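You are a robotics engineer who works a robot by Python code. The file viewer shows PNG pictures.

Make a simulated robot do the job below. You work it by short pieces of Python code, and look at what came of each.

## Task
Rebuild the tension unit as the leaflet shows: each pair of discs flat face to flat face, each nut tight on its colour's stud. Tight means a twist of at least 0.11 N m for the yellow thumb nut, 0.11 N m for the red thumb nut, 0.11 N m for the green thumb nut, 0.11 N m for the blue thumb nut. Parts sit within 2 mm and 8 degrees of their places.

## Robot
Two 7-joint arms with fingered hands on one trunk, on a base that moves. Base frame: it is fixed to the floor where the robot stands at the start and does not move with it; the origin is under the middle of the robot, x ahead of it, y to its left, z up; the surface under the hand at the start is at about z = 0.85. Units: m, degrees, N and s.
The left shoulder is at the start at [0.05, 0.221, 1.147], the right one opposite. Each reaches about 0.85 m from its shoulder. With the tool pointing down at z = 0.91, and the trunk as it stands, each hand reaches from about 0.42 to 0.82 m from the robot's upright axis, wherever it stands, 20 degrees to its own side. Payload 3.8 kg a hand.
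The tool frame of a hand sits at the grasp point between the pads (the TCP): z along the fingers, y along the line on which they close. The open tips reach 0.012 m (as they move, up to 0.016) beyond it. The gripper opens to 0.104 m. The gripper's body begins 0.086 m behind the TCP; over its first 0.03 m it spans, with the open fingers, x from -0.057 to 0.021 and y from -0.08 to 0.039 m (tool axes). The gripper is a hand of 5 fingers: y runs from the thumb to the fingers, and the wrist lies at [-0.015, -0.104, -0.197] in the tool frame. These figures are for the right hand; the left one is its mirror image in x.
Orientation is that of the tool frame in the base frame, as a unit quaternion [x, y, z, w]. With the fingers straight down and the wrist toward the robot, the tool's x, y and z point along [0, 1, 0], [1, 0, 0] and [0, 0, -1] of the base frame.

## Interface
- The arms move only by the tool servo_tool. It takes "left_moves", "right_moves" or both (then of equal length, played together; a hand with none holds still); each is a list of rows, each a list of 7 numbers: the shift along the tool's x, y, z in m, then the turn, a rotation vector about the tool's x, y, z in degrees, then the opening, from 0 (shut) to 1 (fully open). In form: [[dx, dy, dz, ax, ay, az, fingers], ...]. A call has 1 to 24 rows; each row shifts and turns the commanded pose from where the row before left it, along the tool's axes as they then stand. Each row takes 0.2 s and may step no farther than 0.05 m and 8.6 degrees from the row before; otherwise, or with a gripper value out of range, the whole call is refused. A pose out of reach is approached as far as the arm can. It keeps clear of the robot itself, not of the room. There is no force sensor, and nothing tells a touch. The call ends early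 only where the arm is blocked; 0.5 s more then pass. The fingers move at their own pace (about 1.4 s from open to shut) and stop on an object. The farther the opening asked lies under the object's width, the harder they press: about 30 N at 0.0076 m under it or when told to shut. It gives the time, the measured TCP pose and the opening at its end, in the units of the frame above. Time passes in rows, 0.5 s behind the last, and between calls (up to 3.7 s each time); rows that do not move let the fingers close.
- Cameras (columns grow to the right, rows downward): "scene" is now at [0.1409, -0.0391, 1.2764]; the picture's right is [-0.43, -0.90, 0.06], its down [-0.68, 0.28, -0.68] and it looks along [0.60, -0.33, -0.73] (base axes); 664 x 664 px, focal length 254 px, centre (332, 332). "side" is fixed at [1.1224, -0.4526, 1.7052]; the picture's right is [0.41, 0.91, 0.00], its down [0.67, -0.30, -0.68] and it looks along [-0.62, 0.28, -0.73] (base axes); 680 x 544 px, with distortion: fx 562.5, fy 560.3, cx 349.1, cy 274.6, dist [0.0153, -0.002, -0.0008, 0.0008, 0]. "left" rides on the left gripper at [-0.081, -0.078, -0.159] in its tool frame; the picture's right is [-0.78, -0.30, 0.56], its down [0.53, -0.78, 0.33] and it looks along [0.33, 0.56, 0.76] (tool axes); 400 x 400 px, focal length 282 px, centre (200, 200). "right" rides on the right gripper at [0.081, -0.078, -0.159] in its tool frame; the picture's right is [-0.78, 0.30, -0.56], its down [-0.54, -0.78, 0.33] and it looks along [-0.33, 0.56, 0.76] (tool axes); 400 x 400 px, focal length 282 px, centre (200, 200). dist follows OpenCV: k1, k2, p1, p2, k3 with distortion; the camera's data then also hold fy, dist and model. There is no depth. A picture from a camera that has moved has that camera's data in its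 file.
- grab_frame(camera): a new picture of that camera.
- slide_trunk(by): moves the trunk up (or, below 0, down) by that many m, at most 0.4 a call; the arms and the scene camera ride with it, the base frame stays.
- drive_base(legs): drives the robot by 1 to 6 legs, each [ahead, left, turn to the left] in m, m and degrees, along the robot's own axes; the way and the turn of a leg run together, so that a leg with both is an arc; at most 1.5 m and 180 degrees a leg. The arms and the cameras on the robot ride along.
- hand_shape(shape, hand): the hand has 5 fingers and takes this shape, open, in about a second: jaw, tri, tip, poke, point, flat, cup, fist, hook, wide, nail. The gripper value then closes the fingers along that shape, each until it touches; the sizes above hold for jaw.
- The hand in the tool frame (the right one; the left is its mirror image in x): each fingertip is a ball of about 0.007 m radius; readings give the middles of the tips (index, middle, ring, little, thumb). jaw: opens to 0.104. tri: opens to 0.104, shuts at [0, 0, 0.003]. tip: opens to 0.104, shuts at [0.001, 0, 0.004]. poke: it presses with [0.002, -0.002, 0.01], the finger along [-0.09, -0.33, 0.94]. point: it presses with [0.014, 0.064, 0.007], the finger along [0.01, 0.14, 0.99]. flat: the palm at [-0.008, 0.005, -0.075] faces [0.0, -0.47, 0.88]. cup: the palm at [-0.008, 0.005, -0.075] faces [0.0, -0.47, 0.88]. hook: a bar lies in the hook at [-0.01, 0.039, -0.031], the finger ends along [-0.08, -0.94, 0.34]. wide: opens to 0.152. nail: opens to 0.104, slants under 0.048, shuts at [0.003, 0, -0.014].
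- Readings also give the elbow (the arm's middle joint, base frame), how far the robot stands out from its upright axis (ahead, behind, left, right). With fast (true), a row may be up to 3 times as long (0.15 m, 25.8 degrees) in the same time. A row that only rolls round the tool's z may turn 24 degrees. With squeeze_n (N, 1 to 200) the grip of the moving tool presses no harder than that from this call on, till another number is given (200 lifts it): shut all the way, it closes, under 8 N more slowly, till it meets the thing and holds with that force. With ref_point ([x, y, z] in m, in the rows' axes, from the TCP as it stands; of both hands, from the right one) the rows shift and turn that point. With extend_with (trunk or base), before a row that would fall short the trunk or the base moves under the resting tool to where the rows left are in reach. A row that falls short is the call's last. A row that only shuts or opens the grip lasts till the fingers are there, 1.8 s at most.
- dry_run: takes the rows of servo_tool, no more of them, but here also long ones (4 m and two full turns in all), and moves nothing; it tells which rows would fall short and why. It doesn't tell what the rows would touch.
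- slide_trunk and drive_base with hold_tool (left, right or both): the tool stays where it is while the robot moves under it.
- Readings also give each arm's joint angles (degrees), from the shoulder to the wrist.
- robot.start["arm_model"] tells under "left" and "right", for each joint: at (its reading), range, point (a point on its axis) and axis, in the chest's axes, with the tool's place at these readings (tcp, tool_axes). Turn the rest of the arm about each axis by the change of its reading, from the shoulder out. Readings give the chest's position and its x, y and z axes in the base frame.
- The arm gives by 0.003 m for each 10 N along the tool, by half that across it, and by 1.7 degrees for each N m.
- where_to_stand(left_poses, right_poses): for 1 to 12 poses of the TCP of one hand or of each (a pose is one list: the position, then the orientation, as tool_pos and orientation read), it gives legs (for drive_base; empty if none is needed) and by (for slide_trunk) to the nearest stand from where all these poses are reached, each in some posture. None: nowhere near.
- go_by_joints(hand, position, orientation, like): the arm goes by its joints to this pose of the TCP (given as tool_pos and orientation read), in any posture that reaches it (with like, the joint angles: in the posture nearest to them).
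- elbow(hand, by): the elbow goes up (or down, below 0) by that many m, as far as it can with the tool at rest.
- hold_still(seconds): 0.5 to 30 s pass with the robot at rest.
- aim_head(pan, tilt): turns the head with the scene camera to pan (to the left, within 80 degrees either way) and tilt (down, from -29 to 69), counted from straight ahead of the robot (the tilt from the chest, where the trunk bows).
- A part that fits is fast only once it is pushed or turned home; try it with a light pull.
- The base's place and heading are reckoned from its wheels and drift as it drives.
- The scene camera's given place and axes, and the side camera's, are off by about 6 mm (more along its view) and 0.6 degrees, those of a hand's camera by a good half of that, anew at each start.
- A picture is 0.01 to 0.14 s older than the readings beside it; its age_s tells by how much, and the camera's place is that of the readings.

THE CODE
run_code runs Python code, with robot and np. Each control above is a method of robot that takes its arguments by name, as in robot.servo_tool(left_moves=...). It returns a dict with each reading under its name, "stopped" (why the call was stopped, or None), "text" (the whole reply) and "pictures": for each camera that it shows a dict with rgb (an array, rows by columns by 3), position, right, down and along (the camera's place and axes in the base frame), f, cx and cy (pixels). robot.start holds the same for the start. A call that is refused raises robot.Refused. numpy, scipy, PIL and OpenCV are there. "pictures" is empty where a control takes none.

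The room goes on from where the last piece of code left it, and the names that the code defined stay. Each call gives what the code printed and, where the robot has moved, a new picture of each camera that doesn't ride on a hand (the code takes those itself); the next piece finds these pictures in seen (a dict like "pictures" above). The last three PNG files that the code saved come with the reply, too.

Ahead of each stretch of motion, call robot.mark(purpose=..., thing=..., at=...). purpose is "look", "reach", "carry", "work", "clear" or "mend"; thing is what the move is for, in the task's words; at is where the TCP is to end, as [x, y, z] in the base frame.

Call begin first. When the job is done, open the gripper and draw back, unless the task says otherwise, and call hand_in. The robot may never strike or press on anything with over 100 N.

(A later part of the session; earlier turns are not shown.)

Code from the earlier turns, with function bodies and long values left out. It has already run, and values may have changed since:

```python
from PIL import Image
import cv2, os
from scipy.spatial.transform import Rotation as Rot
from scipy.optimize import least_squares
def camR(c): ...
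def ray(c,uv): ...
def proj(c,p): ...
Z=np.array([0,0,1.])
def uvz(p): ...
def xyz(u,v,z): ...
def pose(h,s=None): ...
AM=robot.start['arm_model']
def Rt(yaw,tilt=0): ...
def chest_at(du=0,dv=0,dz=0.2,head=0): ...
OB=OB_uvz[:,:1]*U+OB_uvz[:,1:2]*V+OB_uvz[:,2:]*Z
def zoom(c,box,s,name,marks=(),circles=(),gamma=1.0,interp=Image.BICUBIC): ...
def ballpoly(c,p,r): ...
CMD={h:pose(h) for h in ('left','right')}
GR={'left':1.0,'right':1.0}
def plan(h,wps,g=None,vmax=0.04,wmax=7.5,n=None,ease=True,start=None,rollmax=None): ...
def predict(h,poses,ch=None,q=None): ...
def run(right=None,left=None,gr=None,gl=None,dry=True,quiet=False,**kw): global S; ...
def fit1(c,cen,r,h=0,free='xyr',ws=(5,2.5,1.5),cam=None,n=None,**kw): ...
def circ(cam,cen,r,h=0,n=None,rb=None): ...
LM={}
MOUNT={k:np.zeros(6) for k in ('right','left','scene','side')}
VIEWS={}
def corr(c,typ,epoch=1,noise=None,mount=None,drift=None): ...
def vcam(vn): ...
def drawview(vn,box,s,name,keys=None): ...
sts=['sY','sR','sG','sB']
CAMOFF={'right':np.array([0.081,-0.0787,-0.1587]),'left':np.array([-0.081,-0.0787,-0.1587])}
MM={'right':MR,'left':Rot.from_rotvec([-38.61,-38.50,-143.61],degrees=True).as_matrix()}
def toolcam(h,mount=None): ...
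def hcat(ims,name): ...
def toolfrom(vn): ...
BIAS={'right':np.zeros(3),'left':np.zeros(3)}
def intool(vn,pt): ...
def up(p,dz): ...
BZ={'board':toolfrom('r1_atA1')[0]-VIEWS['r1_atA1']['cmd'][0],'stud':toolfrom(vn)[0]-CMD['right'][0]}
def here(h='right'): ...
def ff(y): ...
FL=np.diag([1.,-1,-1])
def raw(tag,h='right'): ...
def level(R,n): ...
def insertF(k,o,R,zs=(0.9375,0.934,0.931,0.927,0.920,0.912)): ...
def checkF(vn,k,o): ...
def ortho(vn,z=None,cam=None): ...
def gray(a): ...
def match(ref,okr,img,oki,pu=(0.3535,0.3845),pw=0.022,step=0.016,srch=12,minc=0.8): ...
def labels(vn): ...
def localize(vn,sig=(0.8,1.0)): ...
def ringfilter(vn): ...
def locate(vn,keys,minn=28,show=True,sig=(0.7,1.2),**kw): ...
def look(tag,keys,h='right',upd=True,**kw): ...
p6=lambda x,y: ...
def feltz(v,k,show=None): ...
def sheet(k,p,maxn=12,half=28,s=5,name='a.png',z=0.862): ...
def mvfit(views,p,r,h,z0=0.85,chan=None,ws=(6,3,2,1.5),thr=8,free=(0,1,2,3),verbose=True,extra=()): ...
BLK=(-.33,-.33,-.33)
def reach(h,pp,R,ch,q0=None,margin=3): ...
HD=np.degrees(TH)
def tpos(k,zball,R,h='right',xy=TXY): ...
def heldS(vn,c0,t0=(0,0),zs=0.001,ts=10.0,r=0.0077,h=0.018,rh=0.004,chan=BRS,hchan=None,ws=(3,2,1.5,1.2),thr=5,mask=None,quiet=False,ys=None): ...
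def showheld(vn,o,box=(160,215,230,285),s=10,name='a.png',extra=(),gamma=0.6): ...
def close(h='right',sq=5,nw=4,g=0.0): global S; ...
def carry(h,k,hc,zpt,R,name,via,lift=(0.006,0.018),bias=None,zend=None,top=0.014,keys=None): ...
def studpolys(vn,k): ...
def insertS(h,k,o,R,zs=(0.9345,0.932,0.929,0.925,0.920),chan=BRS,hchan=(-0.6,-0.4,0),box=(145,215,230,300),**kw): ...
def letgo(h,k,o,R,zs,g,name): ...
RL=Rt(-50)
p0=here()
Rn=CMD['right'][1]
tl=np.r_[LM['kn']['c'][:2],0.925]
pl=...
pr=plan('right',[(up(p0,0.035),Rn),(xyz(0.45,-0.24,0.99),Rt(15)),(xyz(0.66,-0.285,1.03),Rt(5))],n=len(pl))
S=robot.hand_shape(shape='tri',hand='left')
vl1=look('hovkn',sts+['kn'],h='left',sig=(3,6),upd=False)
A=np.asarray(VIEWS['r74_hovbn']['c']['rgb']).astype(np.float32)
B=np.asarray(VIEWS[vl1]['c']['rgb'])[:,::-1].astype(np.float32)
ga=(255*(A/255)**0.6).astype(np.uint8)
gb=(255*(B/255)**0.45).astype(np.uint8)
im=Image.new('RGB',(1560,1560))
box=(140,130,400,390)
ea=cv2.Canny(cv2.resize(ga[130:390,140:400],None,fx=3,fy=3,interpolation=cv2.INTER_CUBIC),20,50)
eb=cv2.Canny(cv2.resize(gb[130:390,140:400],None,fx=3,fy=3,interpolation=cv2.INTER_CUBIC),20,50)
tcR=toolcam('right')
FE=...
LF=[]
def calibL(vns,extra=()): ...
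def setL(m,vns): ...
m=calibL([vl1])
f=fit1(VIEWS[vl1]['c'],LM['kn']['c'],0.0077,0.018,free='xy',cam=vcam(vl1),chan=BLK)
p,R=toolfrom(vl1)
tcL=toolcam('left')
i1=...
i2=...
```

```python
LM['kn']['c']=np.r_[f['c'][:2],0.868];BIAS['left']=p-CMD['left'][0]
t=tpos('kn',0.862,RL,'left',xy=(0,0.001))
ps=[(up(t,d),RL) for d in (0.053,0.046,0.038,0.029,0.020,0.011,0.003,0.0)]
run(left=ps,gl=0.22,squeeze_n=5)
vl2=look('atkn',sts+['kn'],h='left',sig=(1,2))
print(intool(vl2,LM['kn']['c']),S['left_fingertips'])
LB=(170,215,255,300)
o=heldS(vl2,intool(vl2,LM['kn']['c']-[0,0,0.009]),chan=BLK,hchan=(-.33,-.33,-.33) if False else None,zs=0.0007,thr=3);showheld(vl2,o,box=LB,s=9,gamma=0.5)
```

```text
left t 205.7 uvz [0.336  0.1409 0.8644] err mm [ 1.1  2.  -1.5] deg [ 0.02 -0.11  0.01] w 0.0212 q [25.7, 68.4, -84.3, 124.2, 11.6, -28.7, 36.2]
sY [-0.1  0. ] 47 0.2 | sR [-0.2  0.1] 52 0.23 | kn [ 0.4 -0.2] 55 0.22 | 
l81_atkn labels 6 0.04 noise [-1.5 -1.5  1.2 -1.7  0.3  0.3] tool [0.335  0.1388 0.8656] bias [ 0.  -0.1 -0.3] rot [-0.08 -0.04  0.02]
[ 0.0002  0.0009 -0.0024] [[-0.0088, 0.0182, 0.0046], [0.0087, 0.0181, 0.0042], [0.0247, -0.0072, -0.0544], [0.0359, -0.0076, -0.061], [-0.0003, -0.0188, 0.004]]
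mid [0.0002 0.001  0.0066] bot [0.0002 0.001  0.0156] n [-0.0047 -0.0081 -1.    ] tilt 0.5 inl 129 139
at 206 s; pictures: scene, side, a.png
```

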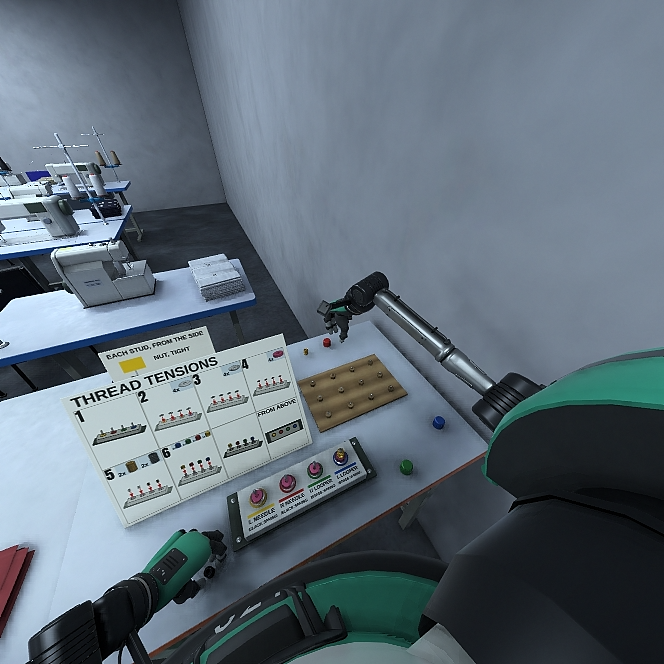

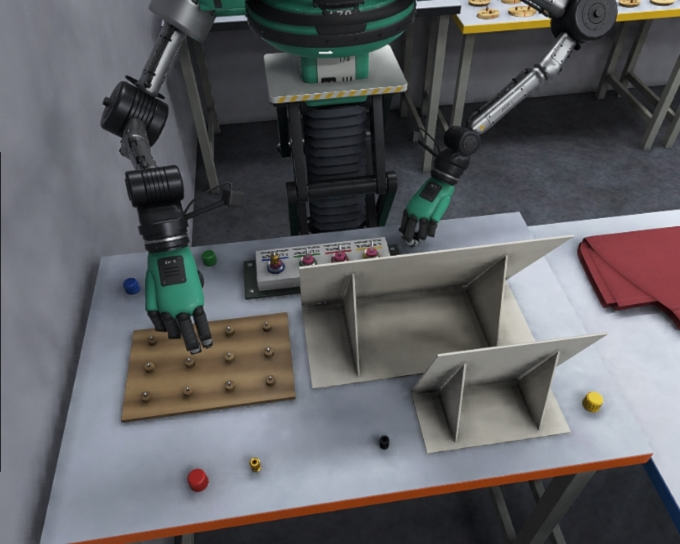

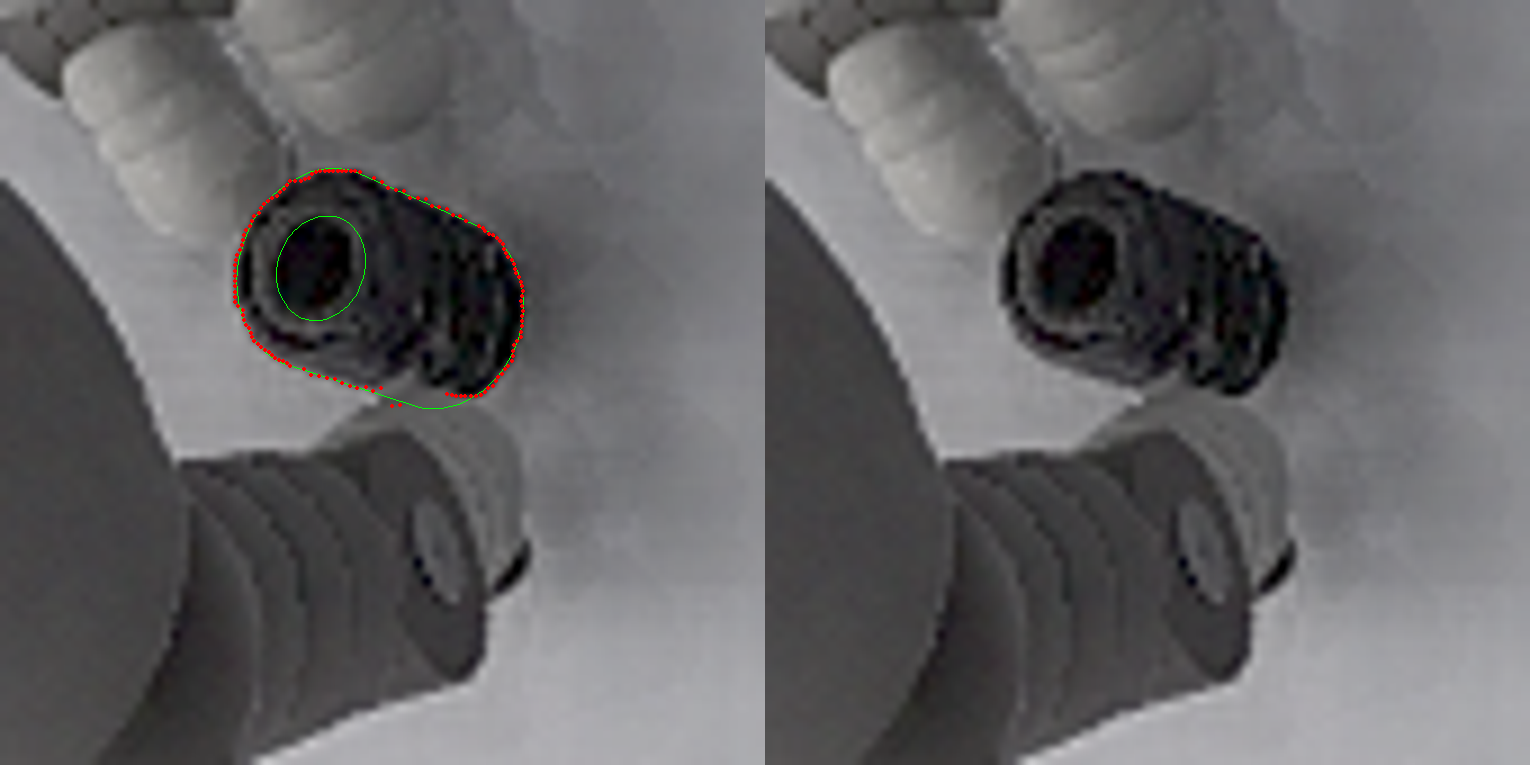

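```python
close('left',sq=5,nw=4)
v2=raw('shutkn','left')
o1=heldS(v2,o['mid'],chan=BLK,zs=0.0005,thr=3);showheld(v2,o1,box=LB,s=9,gamma=0.5)
```

```text
t 207.4 w 0.0043 [-0.0098, 0.0115, 0.0056] [0.0079, 0.0074, 0.0041] [0.0016, -0.0114, 0.0021] None
mid [-0.0012  0.0021  0.0066] bot [-0.0009  0.0018  0.0156] n [-0.0298  0.0321 -0.999 ] tilt 2.5 inl 117 129
at 207 s; pictures: scene, side, a.png
```

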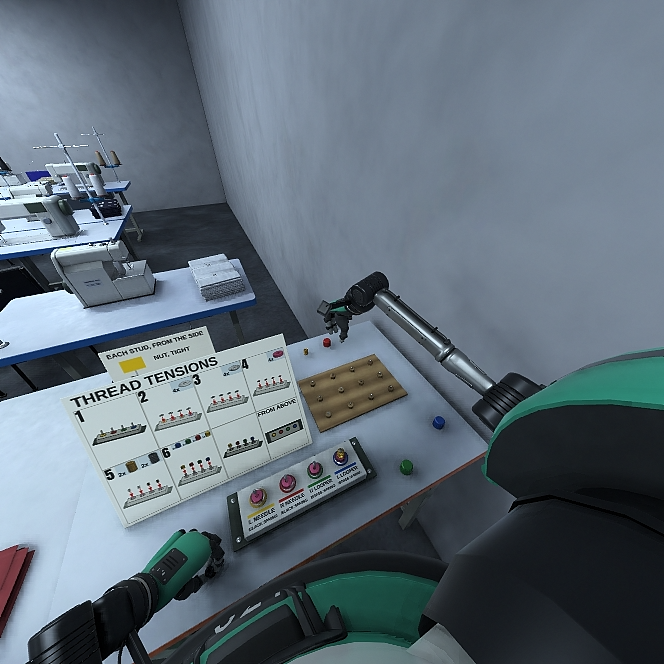

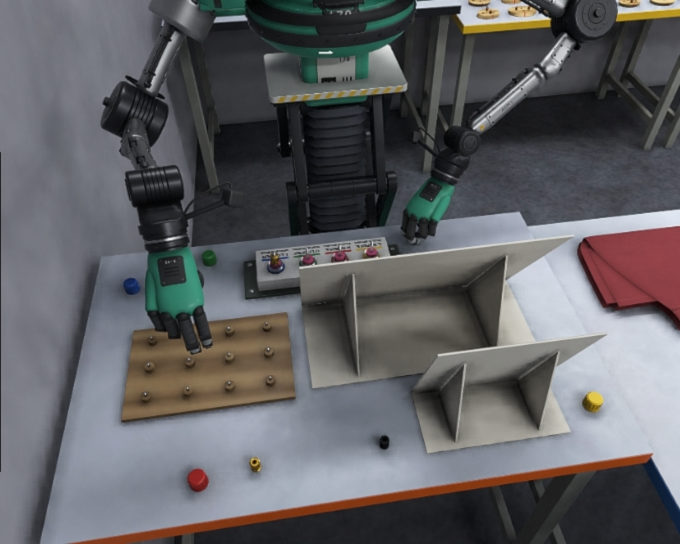

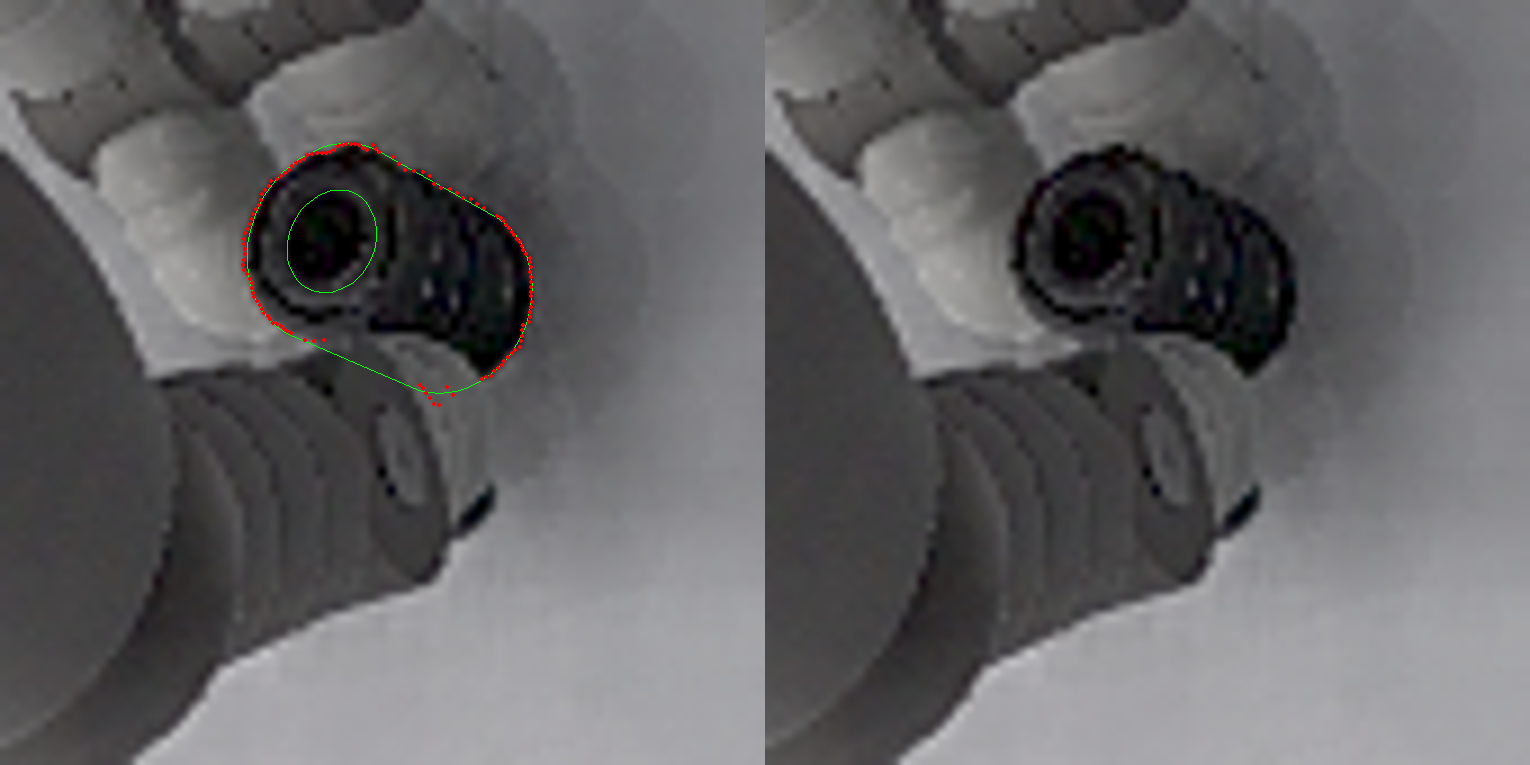

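```python
Rv=level(RL,o1['n'])
vn=carry('left','sY',o1['bot'],0.9365,Rv,'black spring on the yellow stud',[(xyz(0.348,0.122,0.93),RL)],bias=BIAS['left'].copy())
o2=heldS(vn,o1['mid'],o1['t'],chan=BLK,zs=0.0005,thr=3)
p,R=toolfrom(vn);print('bot - stud',uvz(p+R@o2['bot']-LM['sY']['c']),'axis',uvz(R@o2['n']),S['left_fingertips'])
showheld(vn,o2,box=(180,215,265,300),s=9,extra=studpolys(vn,'sY'),gamma=0.5)
```

```text
10 [ 40.  51. -80. 126.  29. -48.  32.] 0.0001 (np.float64(0.052), 'fing')
left t 209.8 uvz [0.404  0.0305 0.9527] err mm [-0.8  1.8  0.4] deg [ 0.04 -0.24 -0.1 ] w 0.0056 q [40.9, 51.6, -81.1, 125.9, 29.1, -48.0, 32.6]
sR [-0.1  0.1] 51 0.19 | sG [-0.1  0. ] 49 0.16 | sB [-0.  -0.1] 50 0.2 | 
l83_oversY labels 15 0.03 noise [-0.4 -0.6  0.6  0.   0.   0.3] tool [0.4037 0.0299 0.9533] bias [-1.   1.2  1. ] rot [ 0.02 -0.12 -0.03]
stud tip in tool [-0.0009  0.0033  0.021 ]
mid [-0.0015  0.0025  0.0066] bot [-0.0008  0.0018  0.0155] n [-0.0718  0.0862 -0.9937] tilt 6.4 inl 116 129
bot - stud [-0.0009  0.0014  0.0484] axis [ 0.0006 -0.0695  0.9976] [[-0.0094, 0.0123, 0.0057], [0.0079, 0.0074, 0.0041], [0.0248, -0.0052, -0.0641], [0.0368, -0.0065, -0.0692], [-0.0005, -0.0127, 0.0042]]
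at 210 s; pictures: scene, side, a.png
```

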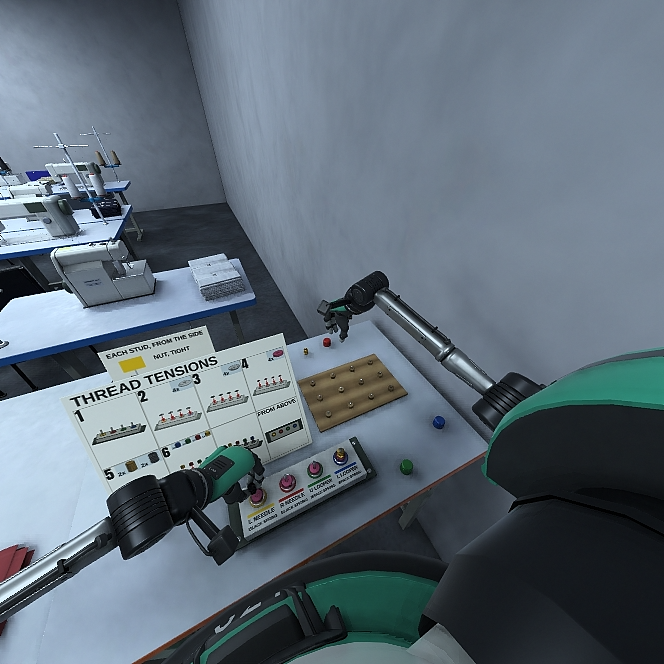

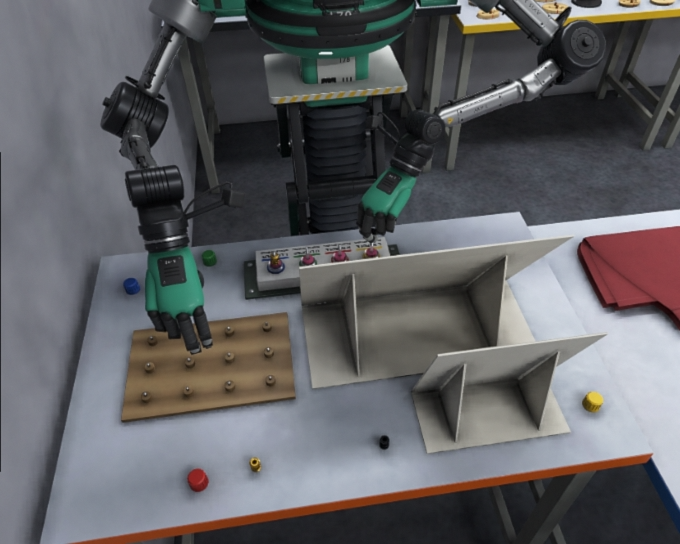

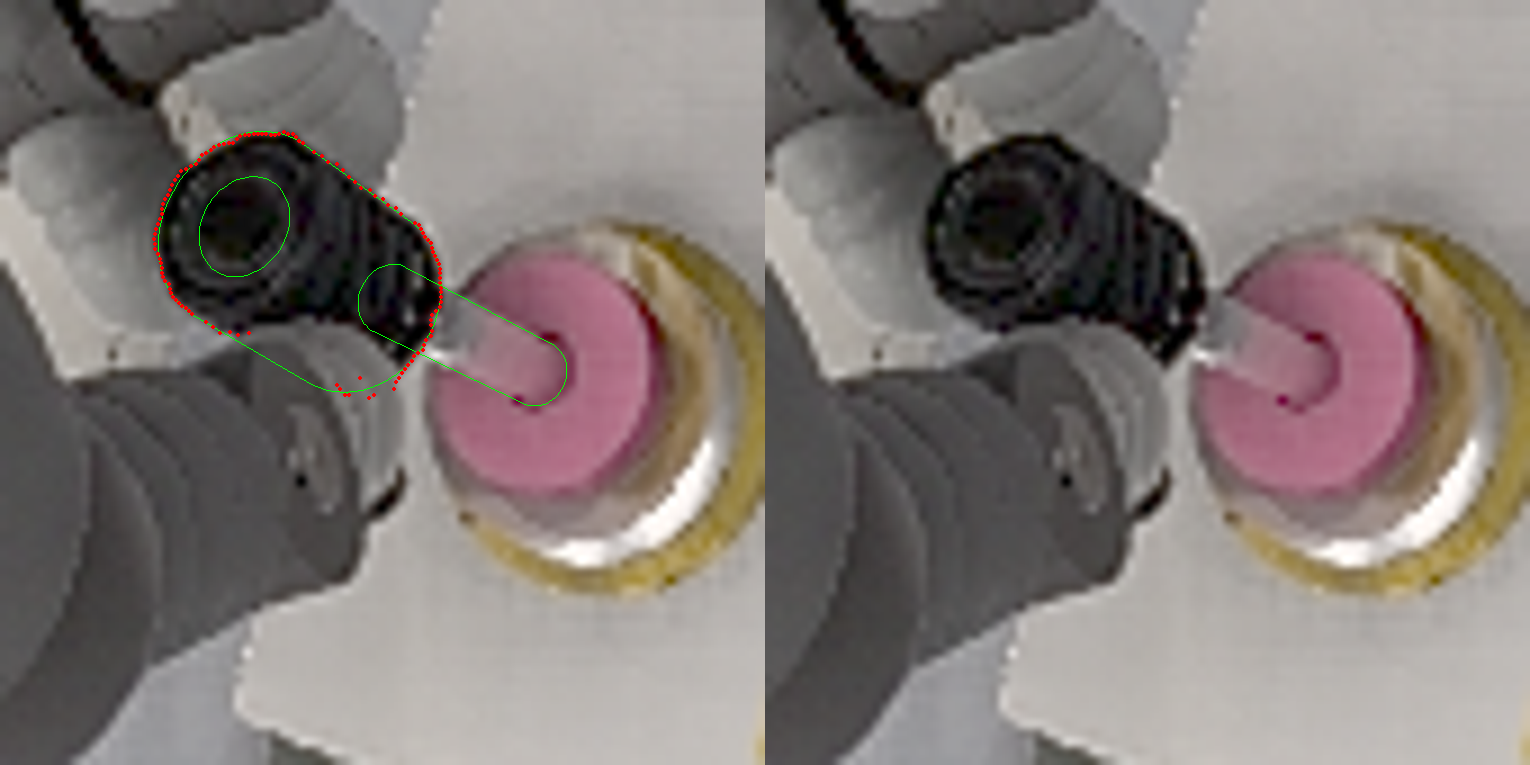

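```python
Rv=level(RL,o2['n'])
ok,o3,vn=insertS('left','sY',o2,Rv,zs=(0.9365,0.9345,0.932,0.929,0.925,0.920),chan=BLK,hchan=None,box=(180,215,265,300),thr=3)
print(ok)
```

```text
left t 211.3 uvz [0.4061 0.0306 0.9335] err mm [ 0.4  2.3 -0.7] deg [ 0.09  0.03 -0.08] w 0.0055 q [39.1, 52.6, -82.4, 122.5, 27.7, -39.5, 33.2]
mid [-0.0019  0.0023  0.0065] bot [-0.0014  0.0017  0.0155] n [-0.061   0.0649 -0.996 ] tilt 5.1 inl 119 124
bot - stud [ 0.0004 -0.0009  0.0297] dw -0.0001 moved [-0.4 -0.3 -0. ]
True
at 211 s; pictures: scene, side, a.png
```

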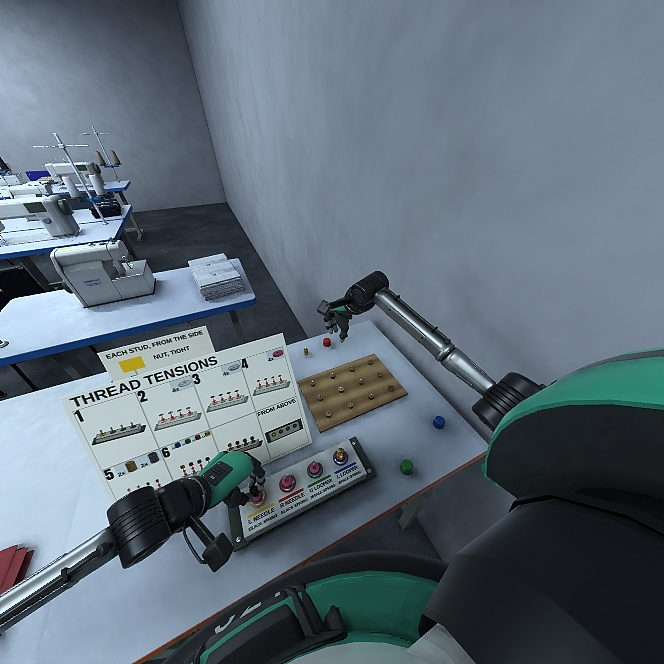

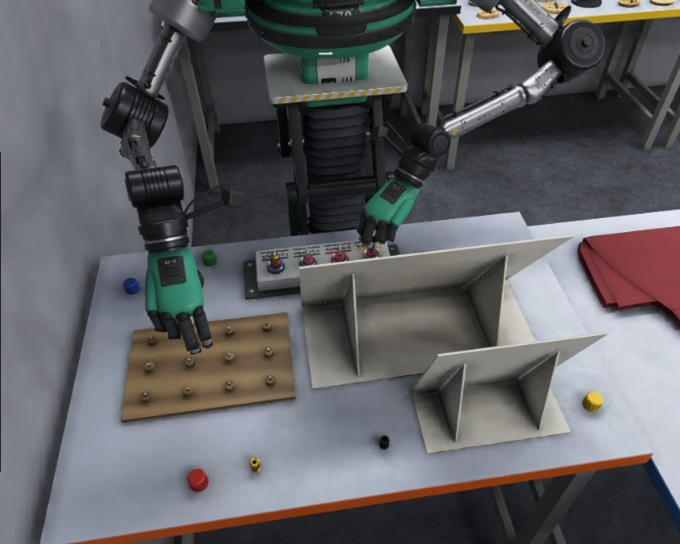

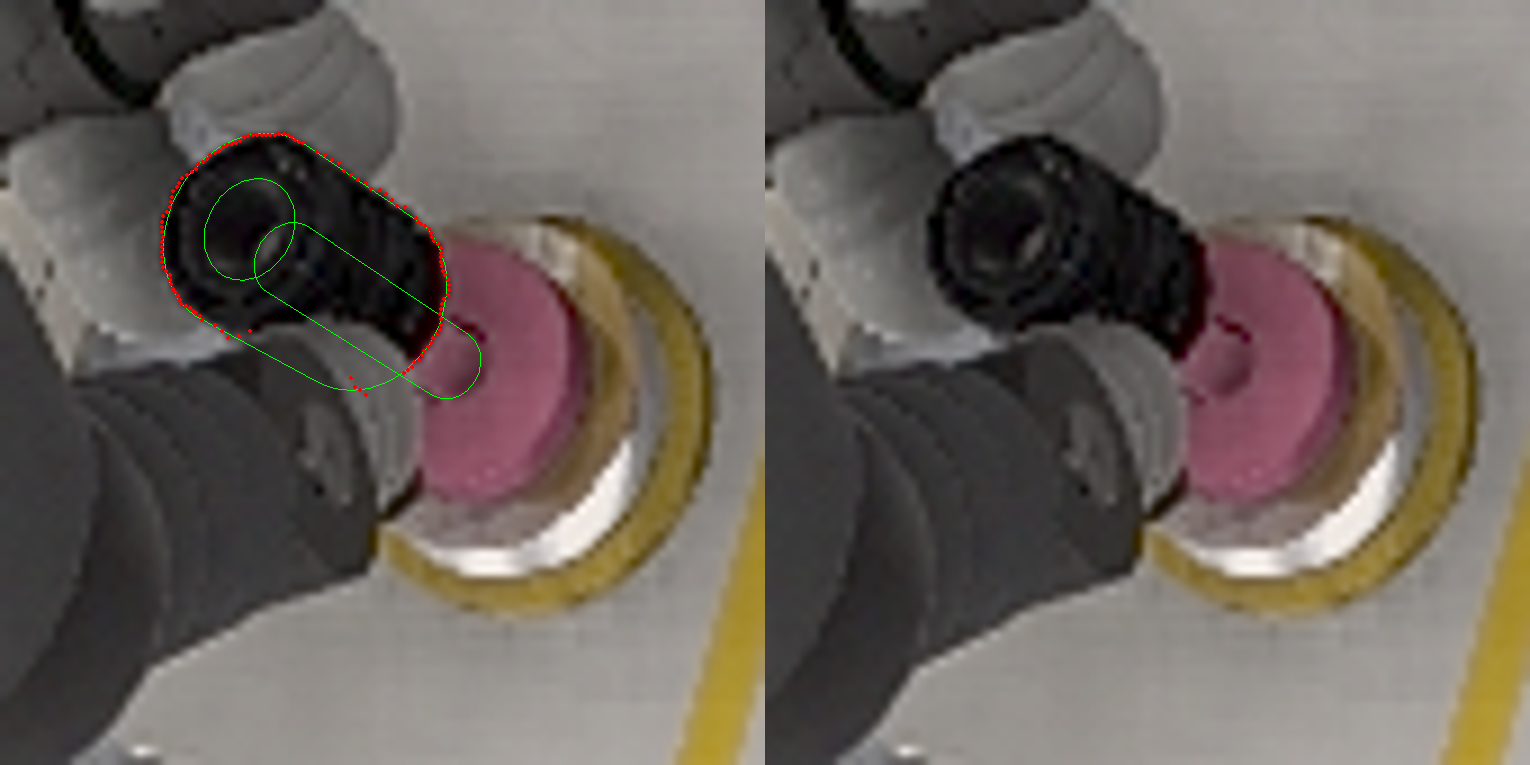

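```python
vn=letgo('left','sY',o3,Rv,(0.914,0.909,0.906),0.28,'black spring on the yellow stud')
cam=vcam(vn)
zoom(VIEWS[vn]['c'],(165,205,265,305),9,'a.png',circles=[circ(cam,np.r_[LM['sY']['c'][:2],0.9215],0.0077,0.018)],gamma=0.5)
for dz in (0.15,0.1,0.05,0.0,-0.05):
    ch=chest_at(0.0908,0.0006,dz,HD);L=[]
    for yaw in (-60,-50,-40,-30,-20,-10):
        b=reach('left',(0.781,0.337,0.866),Rt(yaw),ch)
        if b: L.append(f'{yaw}:{b[1][0]*1e3:.0f}{b[1][1]}')
    print(dz,' '.join(L))
    L=[]
    for yaw in (-120,-90,-60,-30,0,30,60):
        b=reach('left',(0.405,0.026,0.94),Rt(yaw),ch)
        if b: L.append(f'{yaw}:{b[1][0]*1e3:.0f}')
    print('    sY',' '.join(L))
for dz in (0.05,0.0,-0.05,-0.1):
    ch=chest_at(0.0908,0.0006,dz,HD);L=[]
    for yaw in (50,60,70,80,90):
        for tilt in (0,5,10):
            b=reach('right',(0.7968,-0.0244,0.866),Rt(yaw,tilt),ch)
            if b and b[1][0]>0: L.append(f'{yaw}/{tilt}:{b[1][0]*1e3:.0f}{b[1][1]}')
    print('kf',dz,' '.join(L))
print(OB.shape if hasattr(OB,'shape') else OB)
```

```text
t 214.1 w 0.0297 [-0.0085, 0.022, 0.0034] [0.0081, 0.0209, 0.0041] [0.0005, -0.0223, 0.0032] None
0.15 
    sY -120:76 -90:87 -60:77 -30:78 0:92 30:94 60:104
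0.1 -20:40cam -10:32wrist
    sY -120:75 -90:87 -60:77 -30:78 0:92 30:94
0.05 -30:34cam -20:40cam -10:32wrist
    sY -120:74 -90:87 30:94
0.0 -50:46fing -40:40cam -30:34cam -20:40cam -10:31wrist
    sY -120:74 -90:87
-0.05 -50:46fing -40:40cam -30:34cam -20:40cam -10:31wrist
    sY -120:74 -90:87 30:94
kf 0.05 50/10:5fore
kf 0.0 50/5:7fore 50/10:19fore 60/5:5fore 60/10:23fore
kf -0.05 50/0:6fore 50/5:18fore 50/10:29fore 60/0:6fore 60/5:23fore 60/10:37fore 70/5:5fore 70/10:31fore
kf -0.1 50/0:17fore 50/5:28fore 50/10:35upper 60/0:18elbow 60/5:34fore 60/10:42cam 70/0:4elbow 70/5:24elbow 70/10:41elbow
(2500, 3)
at 214 s; pictures: scene, side, a.png
```

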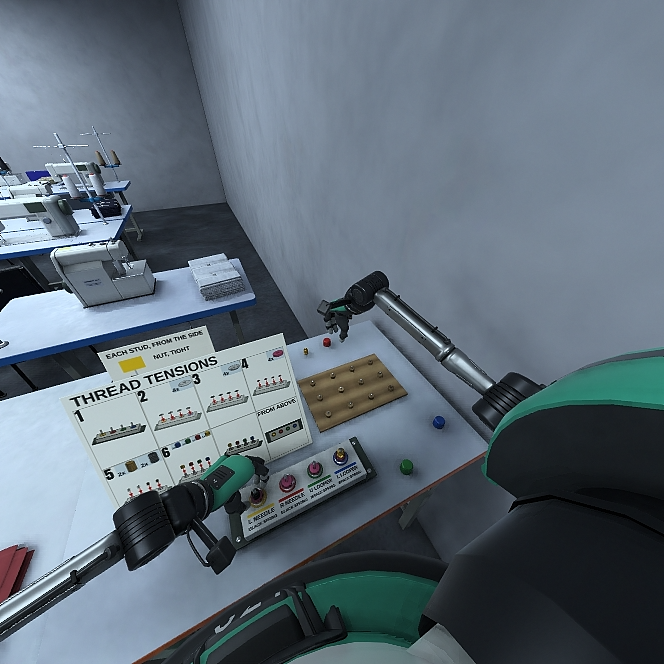

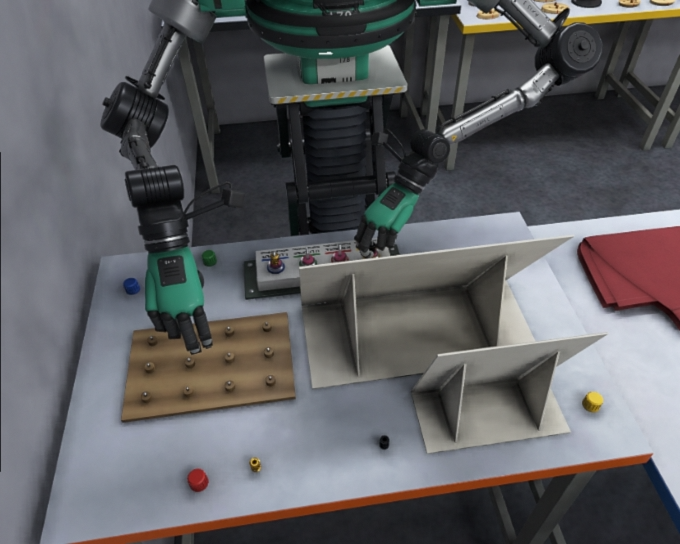

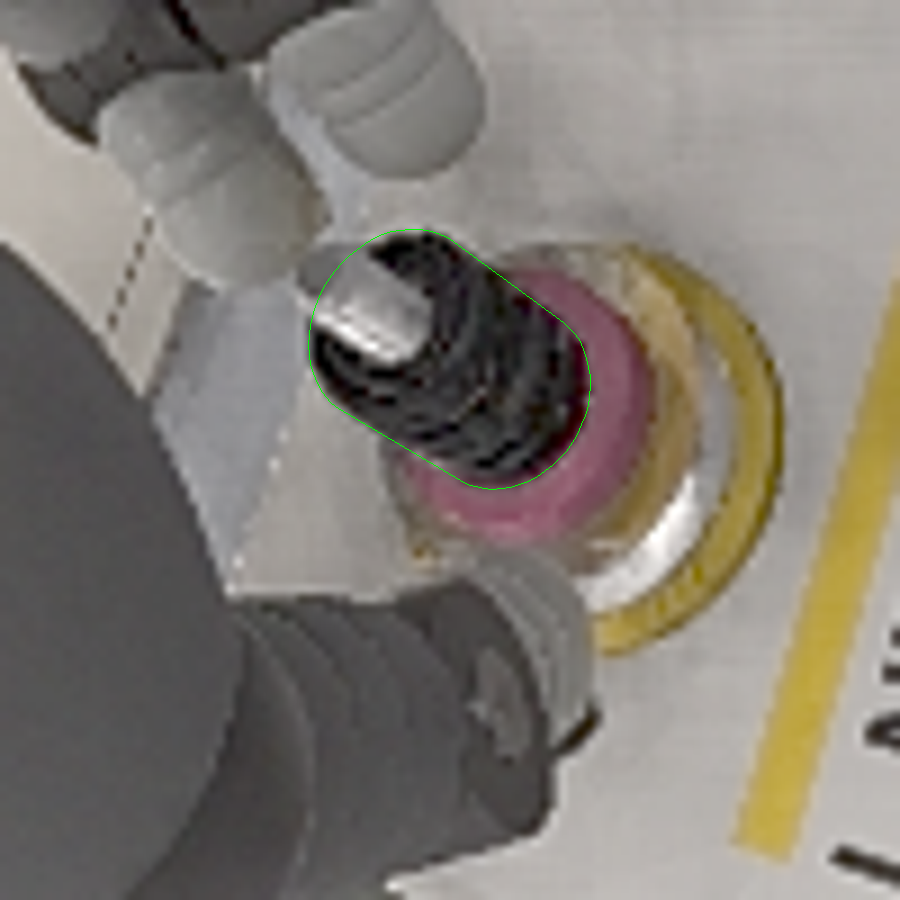

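```python
print(AM['right']['range'])
for dz in (0.1,0.05,0.0):
    ch=chest_at(0.0908,0.0006,dz,HD)
    for k in ('sG','sR'):
        for yaw in (70,85,100,115):
            b=reach('right',(*uvz(LM[k]['c'])[:2],0.962),Rt(yaw,5),ch)
            print(dz,k,yaw,b)
```

```text
[[-66.0, 170.0], [-23.0, 147.0], [-147.0, 147.0], [2.0, 144.0], [-164.0, 164.0], [-115.0, 115.0], [-172.0, 172.0]]
0.1 sG 70 (array([  4.,  53., -17., 139.,  68., -68., -22.]), (np.float64(0.083), 'upper'))
0.1 sG 85 (array([ 12.,  51., -21., 133.,  79., -74., -38.]), (np.float64(0.089), 'upper'))
0.1 sG 100 (array([ 19.,  48., -26., 126.,  87., -83., -51.]), (np.float64(0.101), 'upper'))
0.1 sG 115 (array([ 26.,  44., -30., 120.,  91., -92., -63.]), (np.float64(0.112), 'wrist'))
0.1 sR 70 (array([ 15.,  41., -32., 137.,  55., -74., -13.]), (np.float64(0.092), 'fing'))
0.1 sR 85 (array([ 20.,  41., -33., 131.,  68., -77., -29.]), (np.float64(0.097), 'fing'))
0.1 sR 100 (array([ 26.,  38., -36., 125.,  78., -83., -43.]), (np.float64(0.104), 'fing'))
0.1 sR 115 (array([ 32.,  35., -39., 118.,  85., -91., -56.]), (np.float64(0.084), 'wrist'))
0.05 sG 70 None
0.05 sG 85 (array([ 18.,  52., -17., 138.,  84., -80., -31.]), (np.float64(0.086), 'upper'))
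0.05 sG 100 (array([ 25.,  48., -22., 131.,  91., -87., -44.]), (np.float64(0.098), 'upper'))
0.05 sG 115 (array([ 32.,  44., -27., 125.,  96., -96., -55.]), (np.float64(0.106), 'upper'))
0.05 sR 70 None
0.05 sR 85 (array([ 33.,  46., -36., 136.,  76., -77., -20.]), (np.float64(0.097), 'fing'))
0.05 sR 100 (array([ 39.,  44., -40., 130.,  86., -81., -35.]), (np.float64(0.104), 'fing'))
0.05 sR 115 (array([ 38.,  34., -36., 123.,  89., -95., -48.]), (np.float64(0.082), 'wrist'))
0.0 sG 70 None
0.0 sG 85 (array([ 27.,  51., -14., 141.,  90., -85., -24.]), (np.float64(0.075), 'upper'))
0.0 sG 100 (array([ 39.,  56., -26., 134., 102., -83., -38.]), (np.float64(0.074), 'upper'))
0.0 sG 115 (array([ 45.,  51., -32., 128., 107., -92., -50.]), (np.float64(0.093), 'upper'))
0.0 sR 70 None
0.0 sR 85 (array([ 45.,  48., -37., 139.,  83., -78., -13.]), (np.float64(0.087), 'upper'))
0.0 sR 100 (array([ 50.,  46., -40., 133.,  93., -82., -28.]), (np.float64(0.09), 'upper'))
0.0 sR 115 (array([ 54.,  42., -43., 126., 101., -88., -42.]), (np.float64(0.081), 'wrist'))
at 214 s; pictures: none, as the robot has not moved
```

```python
p0=here('left');Rn=CMD['left'][1]
pl=plan('left',[(up(p0,0.036),Rn),(xyz(0.41,0.14,0.975),Rt(-48)),(xyz(0.44,0.33,0.98),Rt(-40)),(xyz(0.53,0.415,0.975),Rt(-33)),(xyz(0.64,0.415,0.97),Rt(-30))],vmax=0.043)
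print(len(pl),predict('left',pl),[uvz(p).round(3) for p,_ in pl[:4]])
ch0=chest_at(0.0908,0.0006,0.0,HD)
ql=predict('left',pl)[0]
for dz in (0.15,0.1,0.05,0):
    ch=chest_at(0.0908,0.0006,dz,HD);r1=predict('left',[pl[-1]],ch,ql);ql=r1[0];print(dz,r1,predict('right',[CMD['right']],ch))
assert predict('left',pl)[2][0]>0.02
robot.mark(purpose='clear',thing='black spring on the yellow stud',at=[float(x) for x in np.round(pl[-1][0],3)])
run(left=pl,gl=[0.28,0.28]+[0.39]*(len(pl)-2))
robot.mark(purpose='reach',thing='brass spring for the green stud',at=[float(x) for x in np.round(np.r_[LM['bf']['c'][:2],0.866],3)])
S=robot.slide_trunk(by=-0.2,hold_tool='both');print(S['text'])
for h in ('left','right'):
    p,R=pose(h);print(h,uvz(p-CMD[h][0])*1e3,Rot.from_matrix(R@CMD[h][1].T).as_rotvec(degrees=True))
```

```text
16 (array([ 59.,  61., -76.,  65., 107., -40., -42.]), np.float64(0.0001), (np.float64(0.075), 'fing')) [array([0.406, 0.029, 0.95 ]), array([0.406, 0.034, 0.962]), array([0.407, 0.064, 0.969]), array([0.408, 0.11 , 0.973])]
0.15 (array([ 65.,  68., -76.,  74., 104., -44., -35.]), np.float64(0.0), (np.float64(0.104), 'hand')) (array([ 33.,  38., -18.,  96.,  37., -78.,  13.]), np.float64(0.0001), (np.float64(0.1), 'cam'))
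0.1 (array([ 71.,  72., -74.,  80., 102., -49., -31.]), np.float64(0.0), (np.float64(0.104), 'hand')) (array([ 39.,  39., -16., 100.,  39., -85.,  15.]), np.float64(0.0), (np.float64(0.1), 'cam'))
0.05 (array([ 76.,  76., -71.,  85., 101., -55., -27.]), np.float64(0.0001), (np.float64(0.104), 'hand')) (array([ 46.,  40., -15., 102.,  42., -92.,  15.]), np.float64(0.0), (np.float64(0.1), 'cam'))
0 (array([ 82.,  78., -68.,  88., 101., -62., -24.]), np.float64(0.0001), (np.float64(0.104), 'hand')) (array([ 54.,  40., -14., 103.,  44., -99.,  16.]), np.float64(0.0), (np.float64(0.1), 'cam'))
left t 218.3 uvz [0.6403 0.4165 0.9707] err mm [0.3 1.5 0.7] deg [ 0.19 -0.17 -0.14] w 0.0397 q [59.0, 61.7, -76.1, 65.2, 107.7, -40.3, -42.4]
time_s: 221.9
left_tool_pos: [0.7281, 0.2329, 0.9725]
left_orientation: [0.925, 0.379, 0.003, 0.0]
left_gripper_width: 0.0397
left_shape: tri
left_fingertips: [[-0.0086, 0.0263, 0.0041], [0.0077, 0.0263, 0.0037], [0.0249, -0.0072, -0.0553], [0.0375, -0.0081, -0.0619], [0.0001, -0.0282, 0.0027]]
left_joint angles: [82.1, 77.8, -67.8, 87.8, 100.5, -62.0, -24.2]
left_elbow: [0.3538, 0.4247, 1.1349]
right_tool_pos: [0.562, -0.448, 1.0329]
right_orientation: [0.767, 0.642, -0.001, 0.002]
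right_gripper_width: 0.0295
right_shape: tri
right_fingertips: [[0.0078, 0.0215, 0.0034], [-0.0081, 0.0207, 0.0036], [-0.026, -0.0064, -0.0553], [-0.0365, -0.0075, -0.0623], [-0.0001, -0.0219, 0.0027]]
right_joint angles: [53.8, 40.1, -13.5, 104.3, 44.4, -99.7, 16.2]
right_elbow: [0.2125, -0.4753, 1.0096]
trunk travel left (down, up): [-0.226, 0.23]
robot x, y, heading: [0.0877, -0.0234, -15.1]
stands out: [0.625, 0.387, 0.558, 0.48]
chest position: [0.1003, -0.0258, 1.1537]
chest axes: [[0.9565, -0.2561, -0.1401], [0.2586, 0.966, -0.0001], [0.1353, -0.0362, 0.9901]]
head pan, tilt: [-25.7, 39.5]
left [0.8382 1.7714 2.5   ] [ 0.1308 -0.3181 -0.1393]
right [0.2964 1.1749 2.9   ] [-0.2493 -0.0589  0.1605]
at 222 s; pictures: scene, side
```

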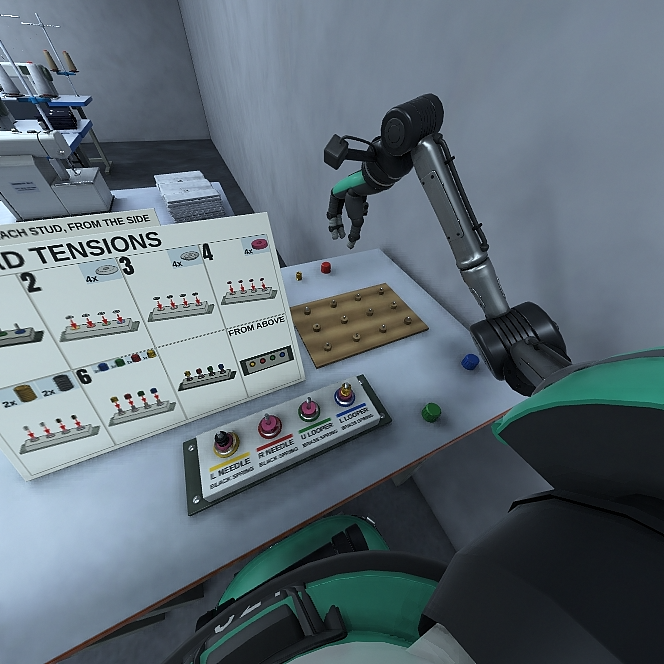

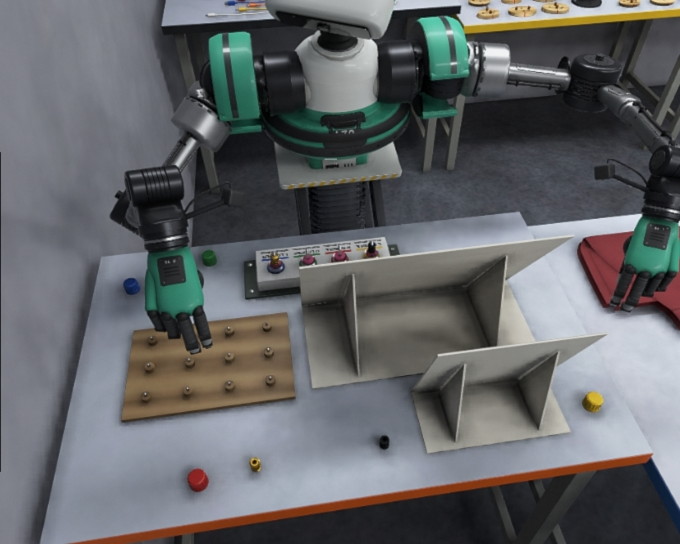

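```python
Rb=Rt(20,5)
BIAS['right']=BZ['board']+np.array([0,0,0.001])
t=tpos('bf',0.888,Rb,xy=(0.0005,0.001))
ps=plan('right',[(xyz(0.755,-0.255,0.965),Rt(14,3)),(up(t,0.015),Rb),(t,Rb)],vmax=0.038)
print(len(ps),predict('right',ps))
run(ps,gr=0.22)
vn=look('hovbf',['bf','nR'])
print(intool(vn,LM['bf']['c']))
drawview(vn,(0,0,400,400),3,'a.png',['bf','nR','kf']);
```

```text
7 (array([ 59.,  24., -24.,  65.,  43., -66., -10.]), np.float64(0.0), (np.float64(0.041), 'cam'))
right t 223.8 uvz [ 0.8006 -0.231   0.8927] err mm [0.6 1.7 2.3] deg [-0.05 -0.03  0.25] w 0.0215 q [59.2, 24.2, -24.0, 65.4, 42.5, -66.9, -10.2]
bf [2.2 0. ] 54 0.23 | nR [2.2 0.8] 55 0.23 | 
r86_hovbf labels 0 0 noise [-2.7  1.   1.2 -0.5  0.4 -0.3] tool [ 0.7977 -0.2309  0.8939] bias [-2.4  1.8  3.5] rot [-0.05  0.01  0.11]
[-0.0013  0.0003  0.026 ]
at 224 s; pictures: scene, side, a.png
```

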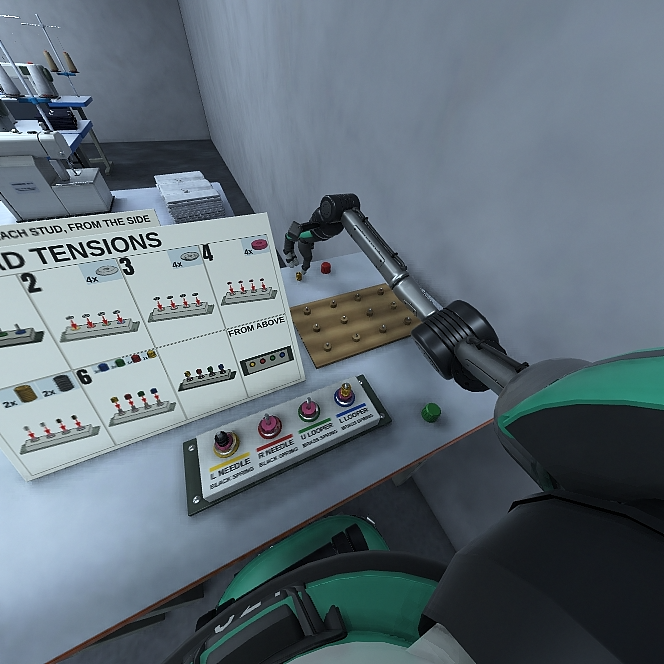

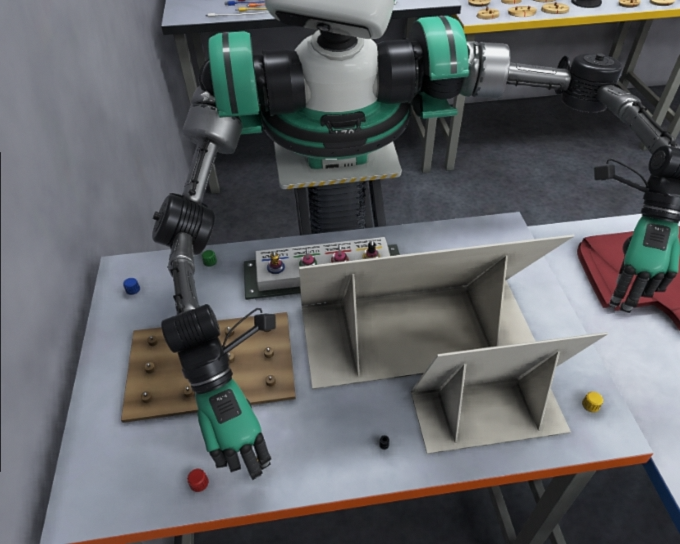

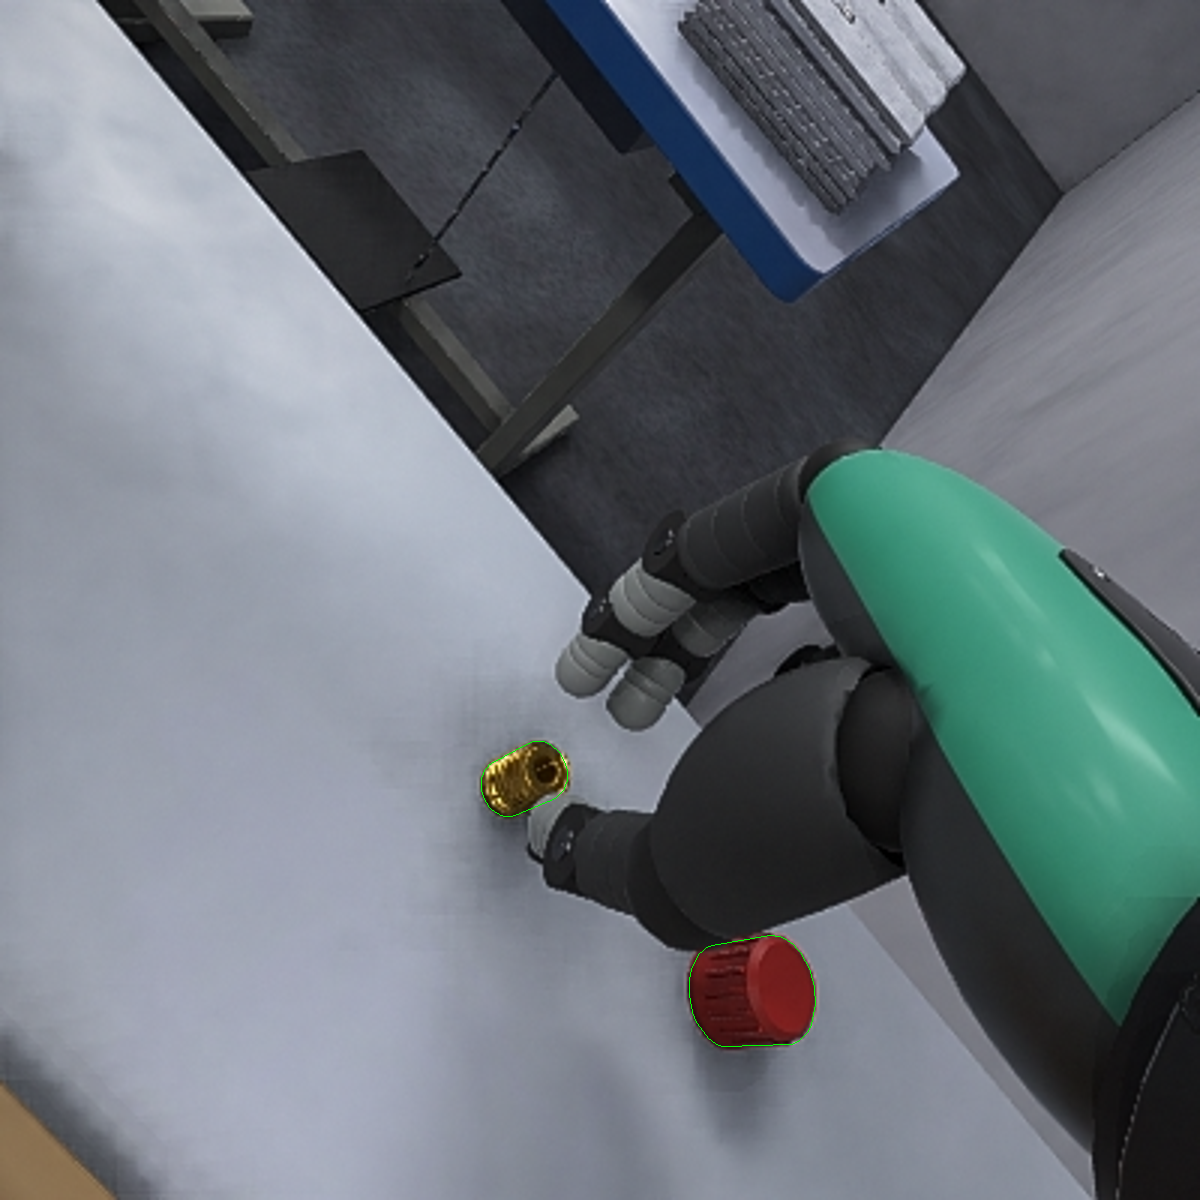

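```python
BIAS['right'][2]=0.003
t=tpos('bf',0.862,Rb,xy=(0.0005,0.001))
run([(up(t,d),Rb) for d in (0.018,0.009,0.002,0.0)],dry=False)
v1=look('atbf',['bf','nR'])
print(intool(v1,LM['bf']['c']-[0,0,0.009]),S['right_fingertips'])
p,R=toolfrom(v1);n0=FL@(R.T@Z)
o=heldS(v1,intool(v1,LM['bf']['c']-[0,0,0.009]),n0[:2]/n0[2],hchan=(-0.6,-0.4,0),zs=0.0007);showheld(v1,o)
```

```text
right t 224.9 uvz [ 0.8017 -0.2333  0.8641] err mm [-0.2  0.6  1.7] deg [-0.21 -0.04  0.24] w 0.0215 q [57.6, 23.6, -24.0, 62.9, 42.6, -63.3, -11.9]
bf [0.3 0.5] 46 0.25 | nR [0.9 2.6] 50 0.23 | 
r87_atbf labels 0 0 noise [-2.   1.7  3.4  0.4  0.1 -7.5] tool [ 0.7989 -0.2331  0.8675] bias [-3.   0.9  5.1] rot [-0.09 -0.01 -0.31]
[0.0012 0.0014 0.0086] [[0.0084, 0.0197, 0.0031], [-0.0071, 0.0189, 0.003], [-0.0252, -0.0069, -0.0563], [-0.0365, -0.0075, -0.0623], [0.0004, -0.0202, 0.0031]]
mid [0.0012 0.0015 0.0086] bot [0.002  0.0001 0.0174] n [-0.089   0.1588 -0.9833] tilt 10.5 inl 134 183
at 225 s; pictures: scene, side, a.png
```

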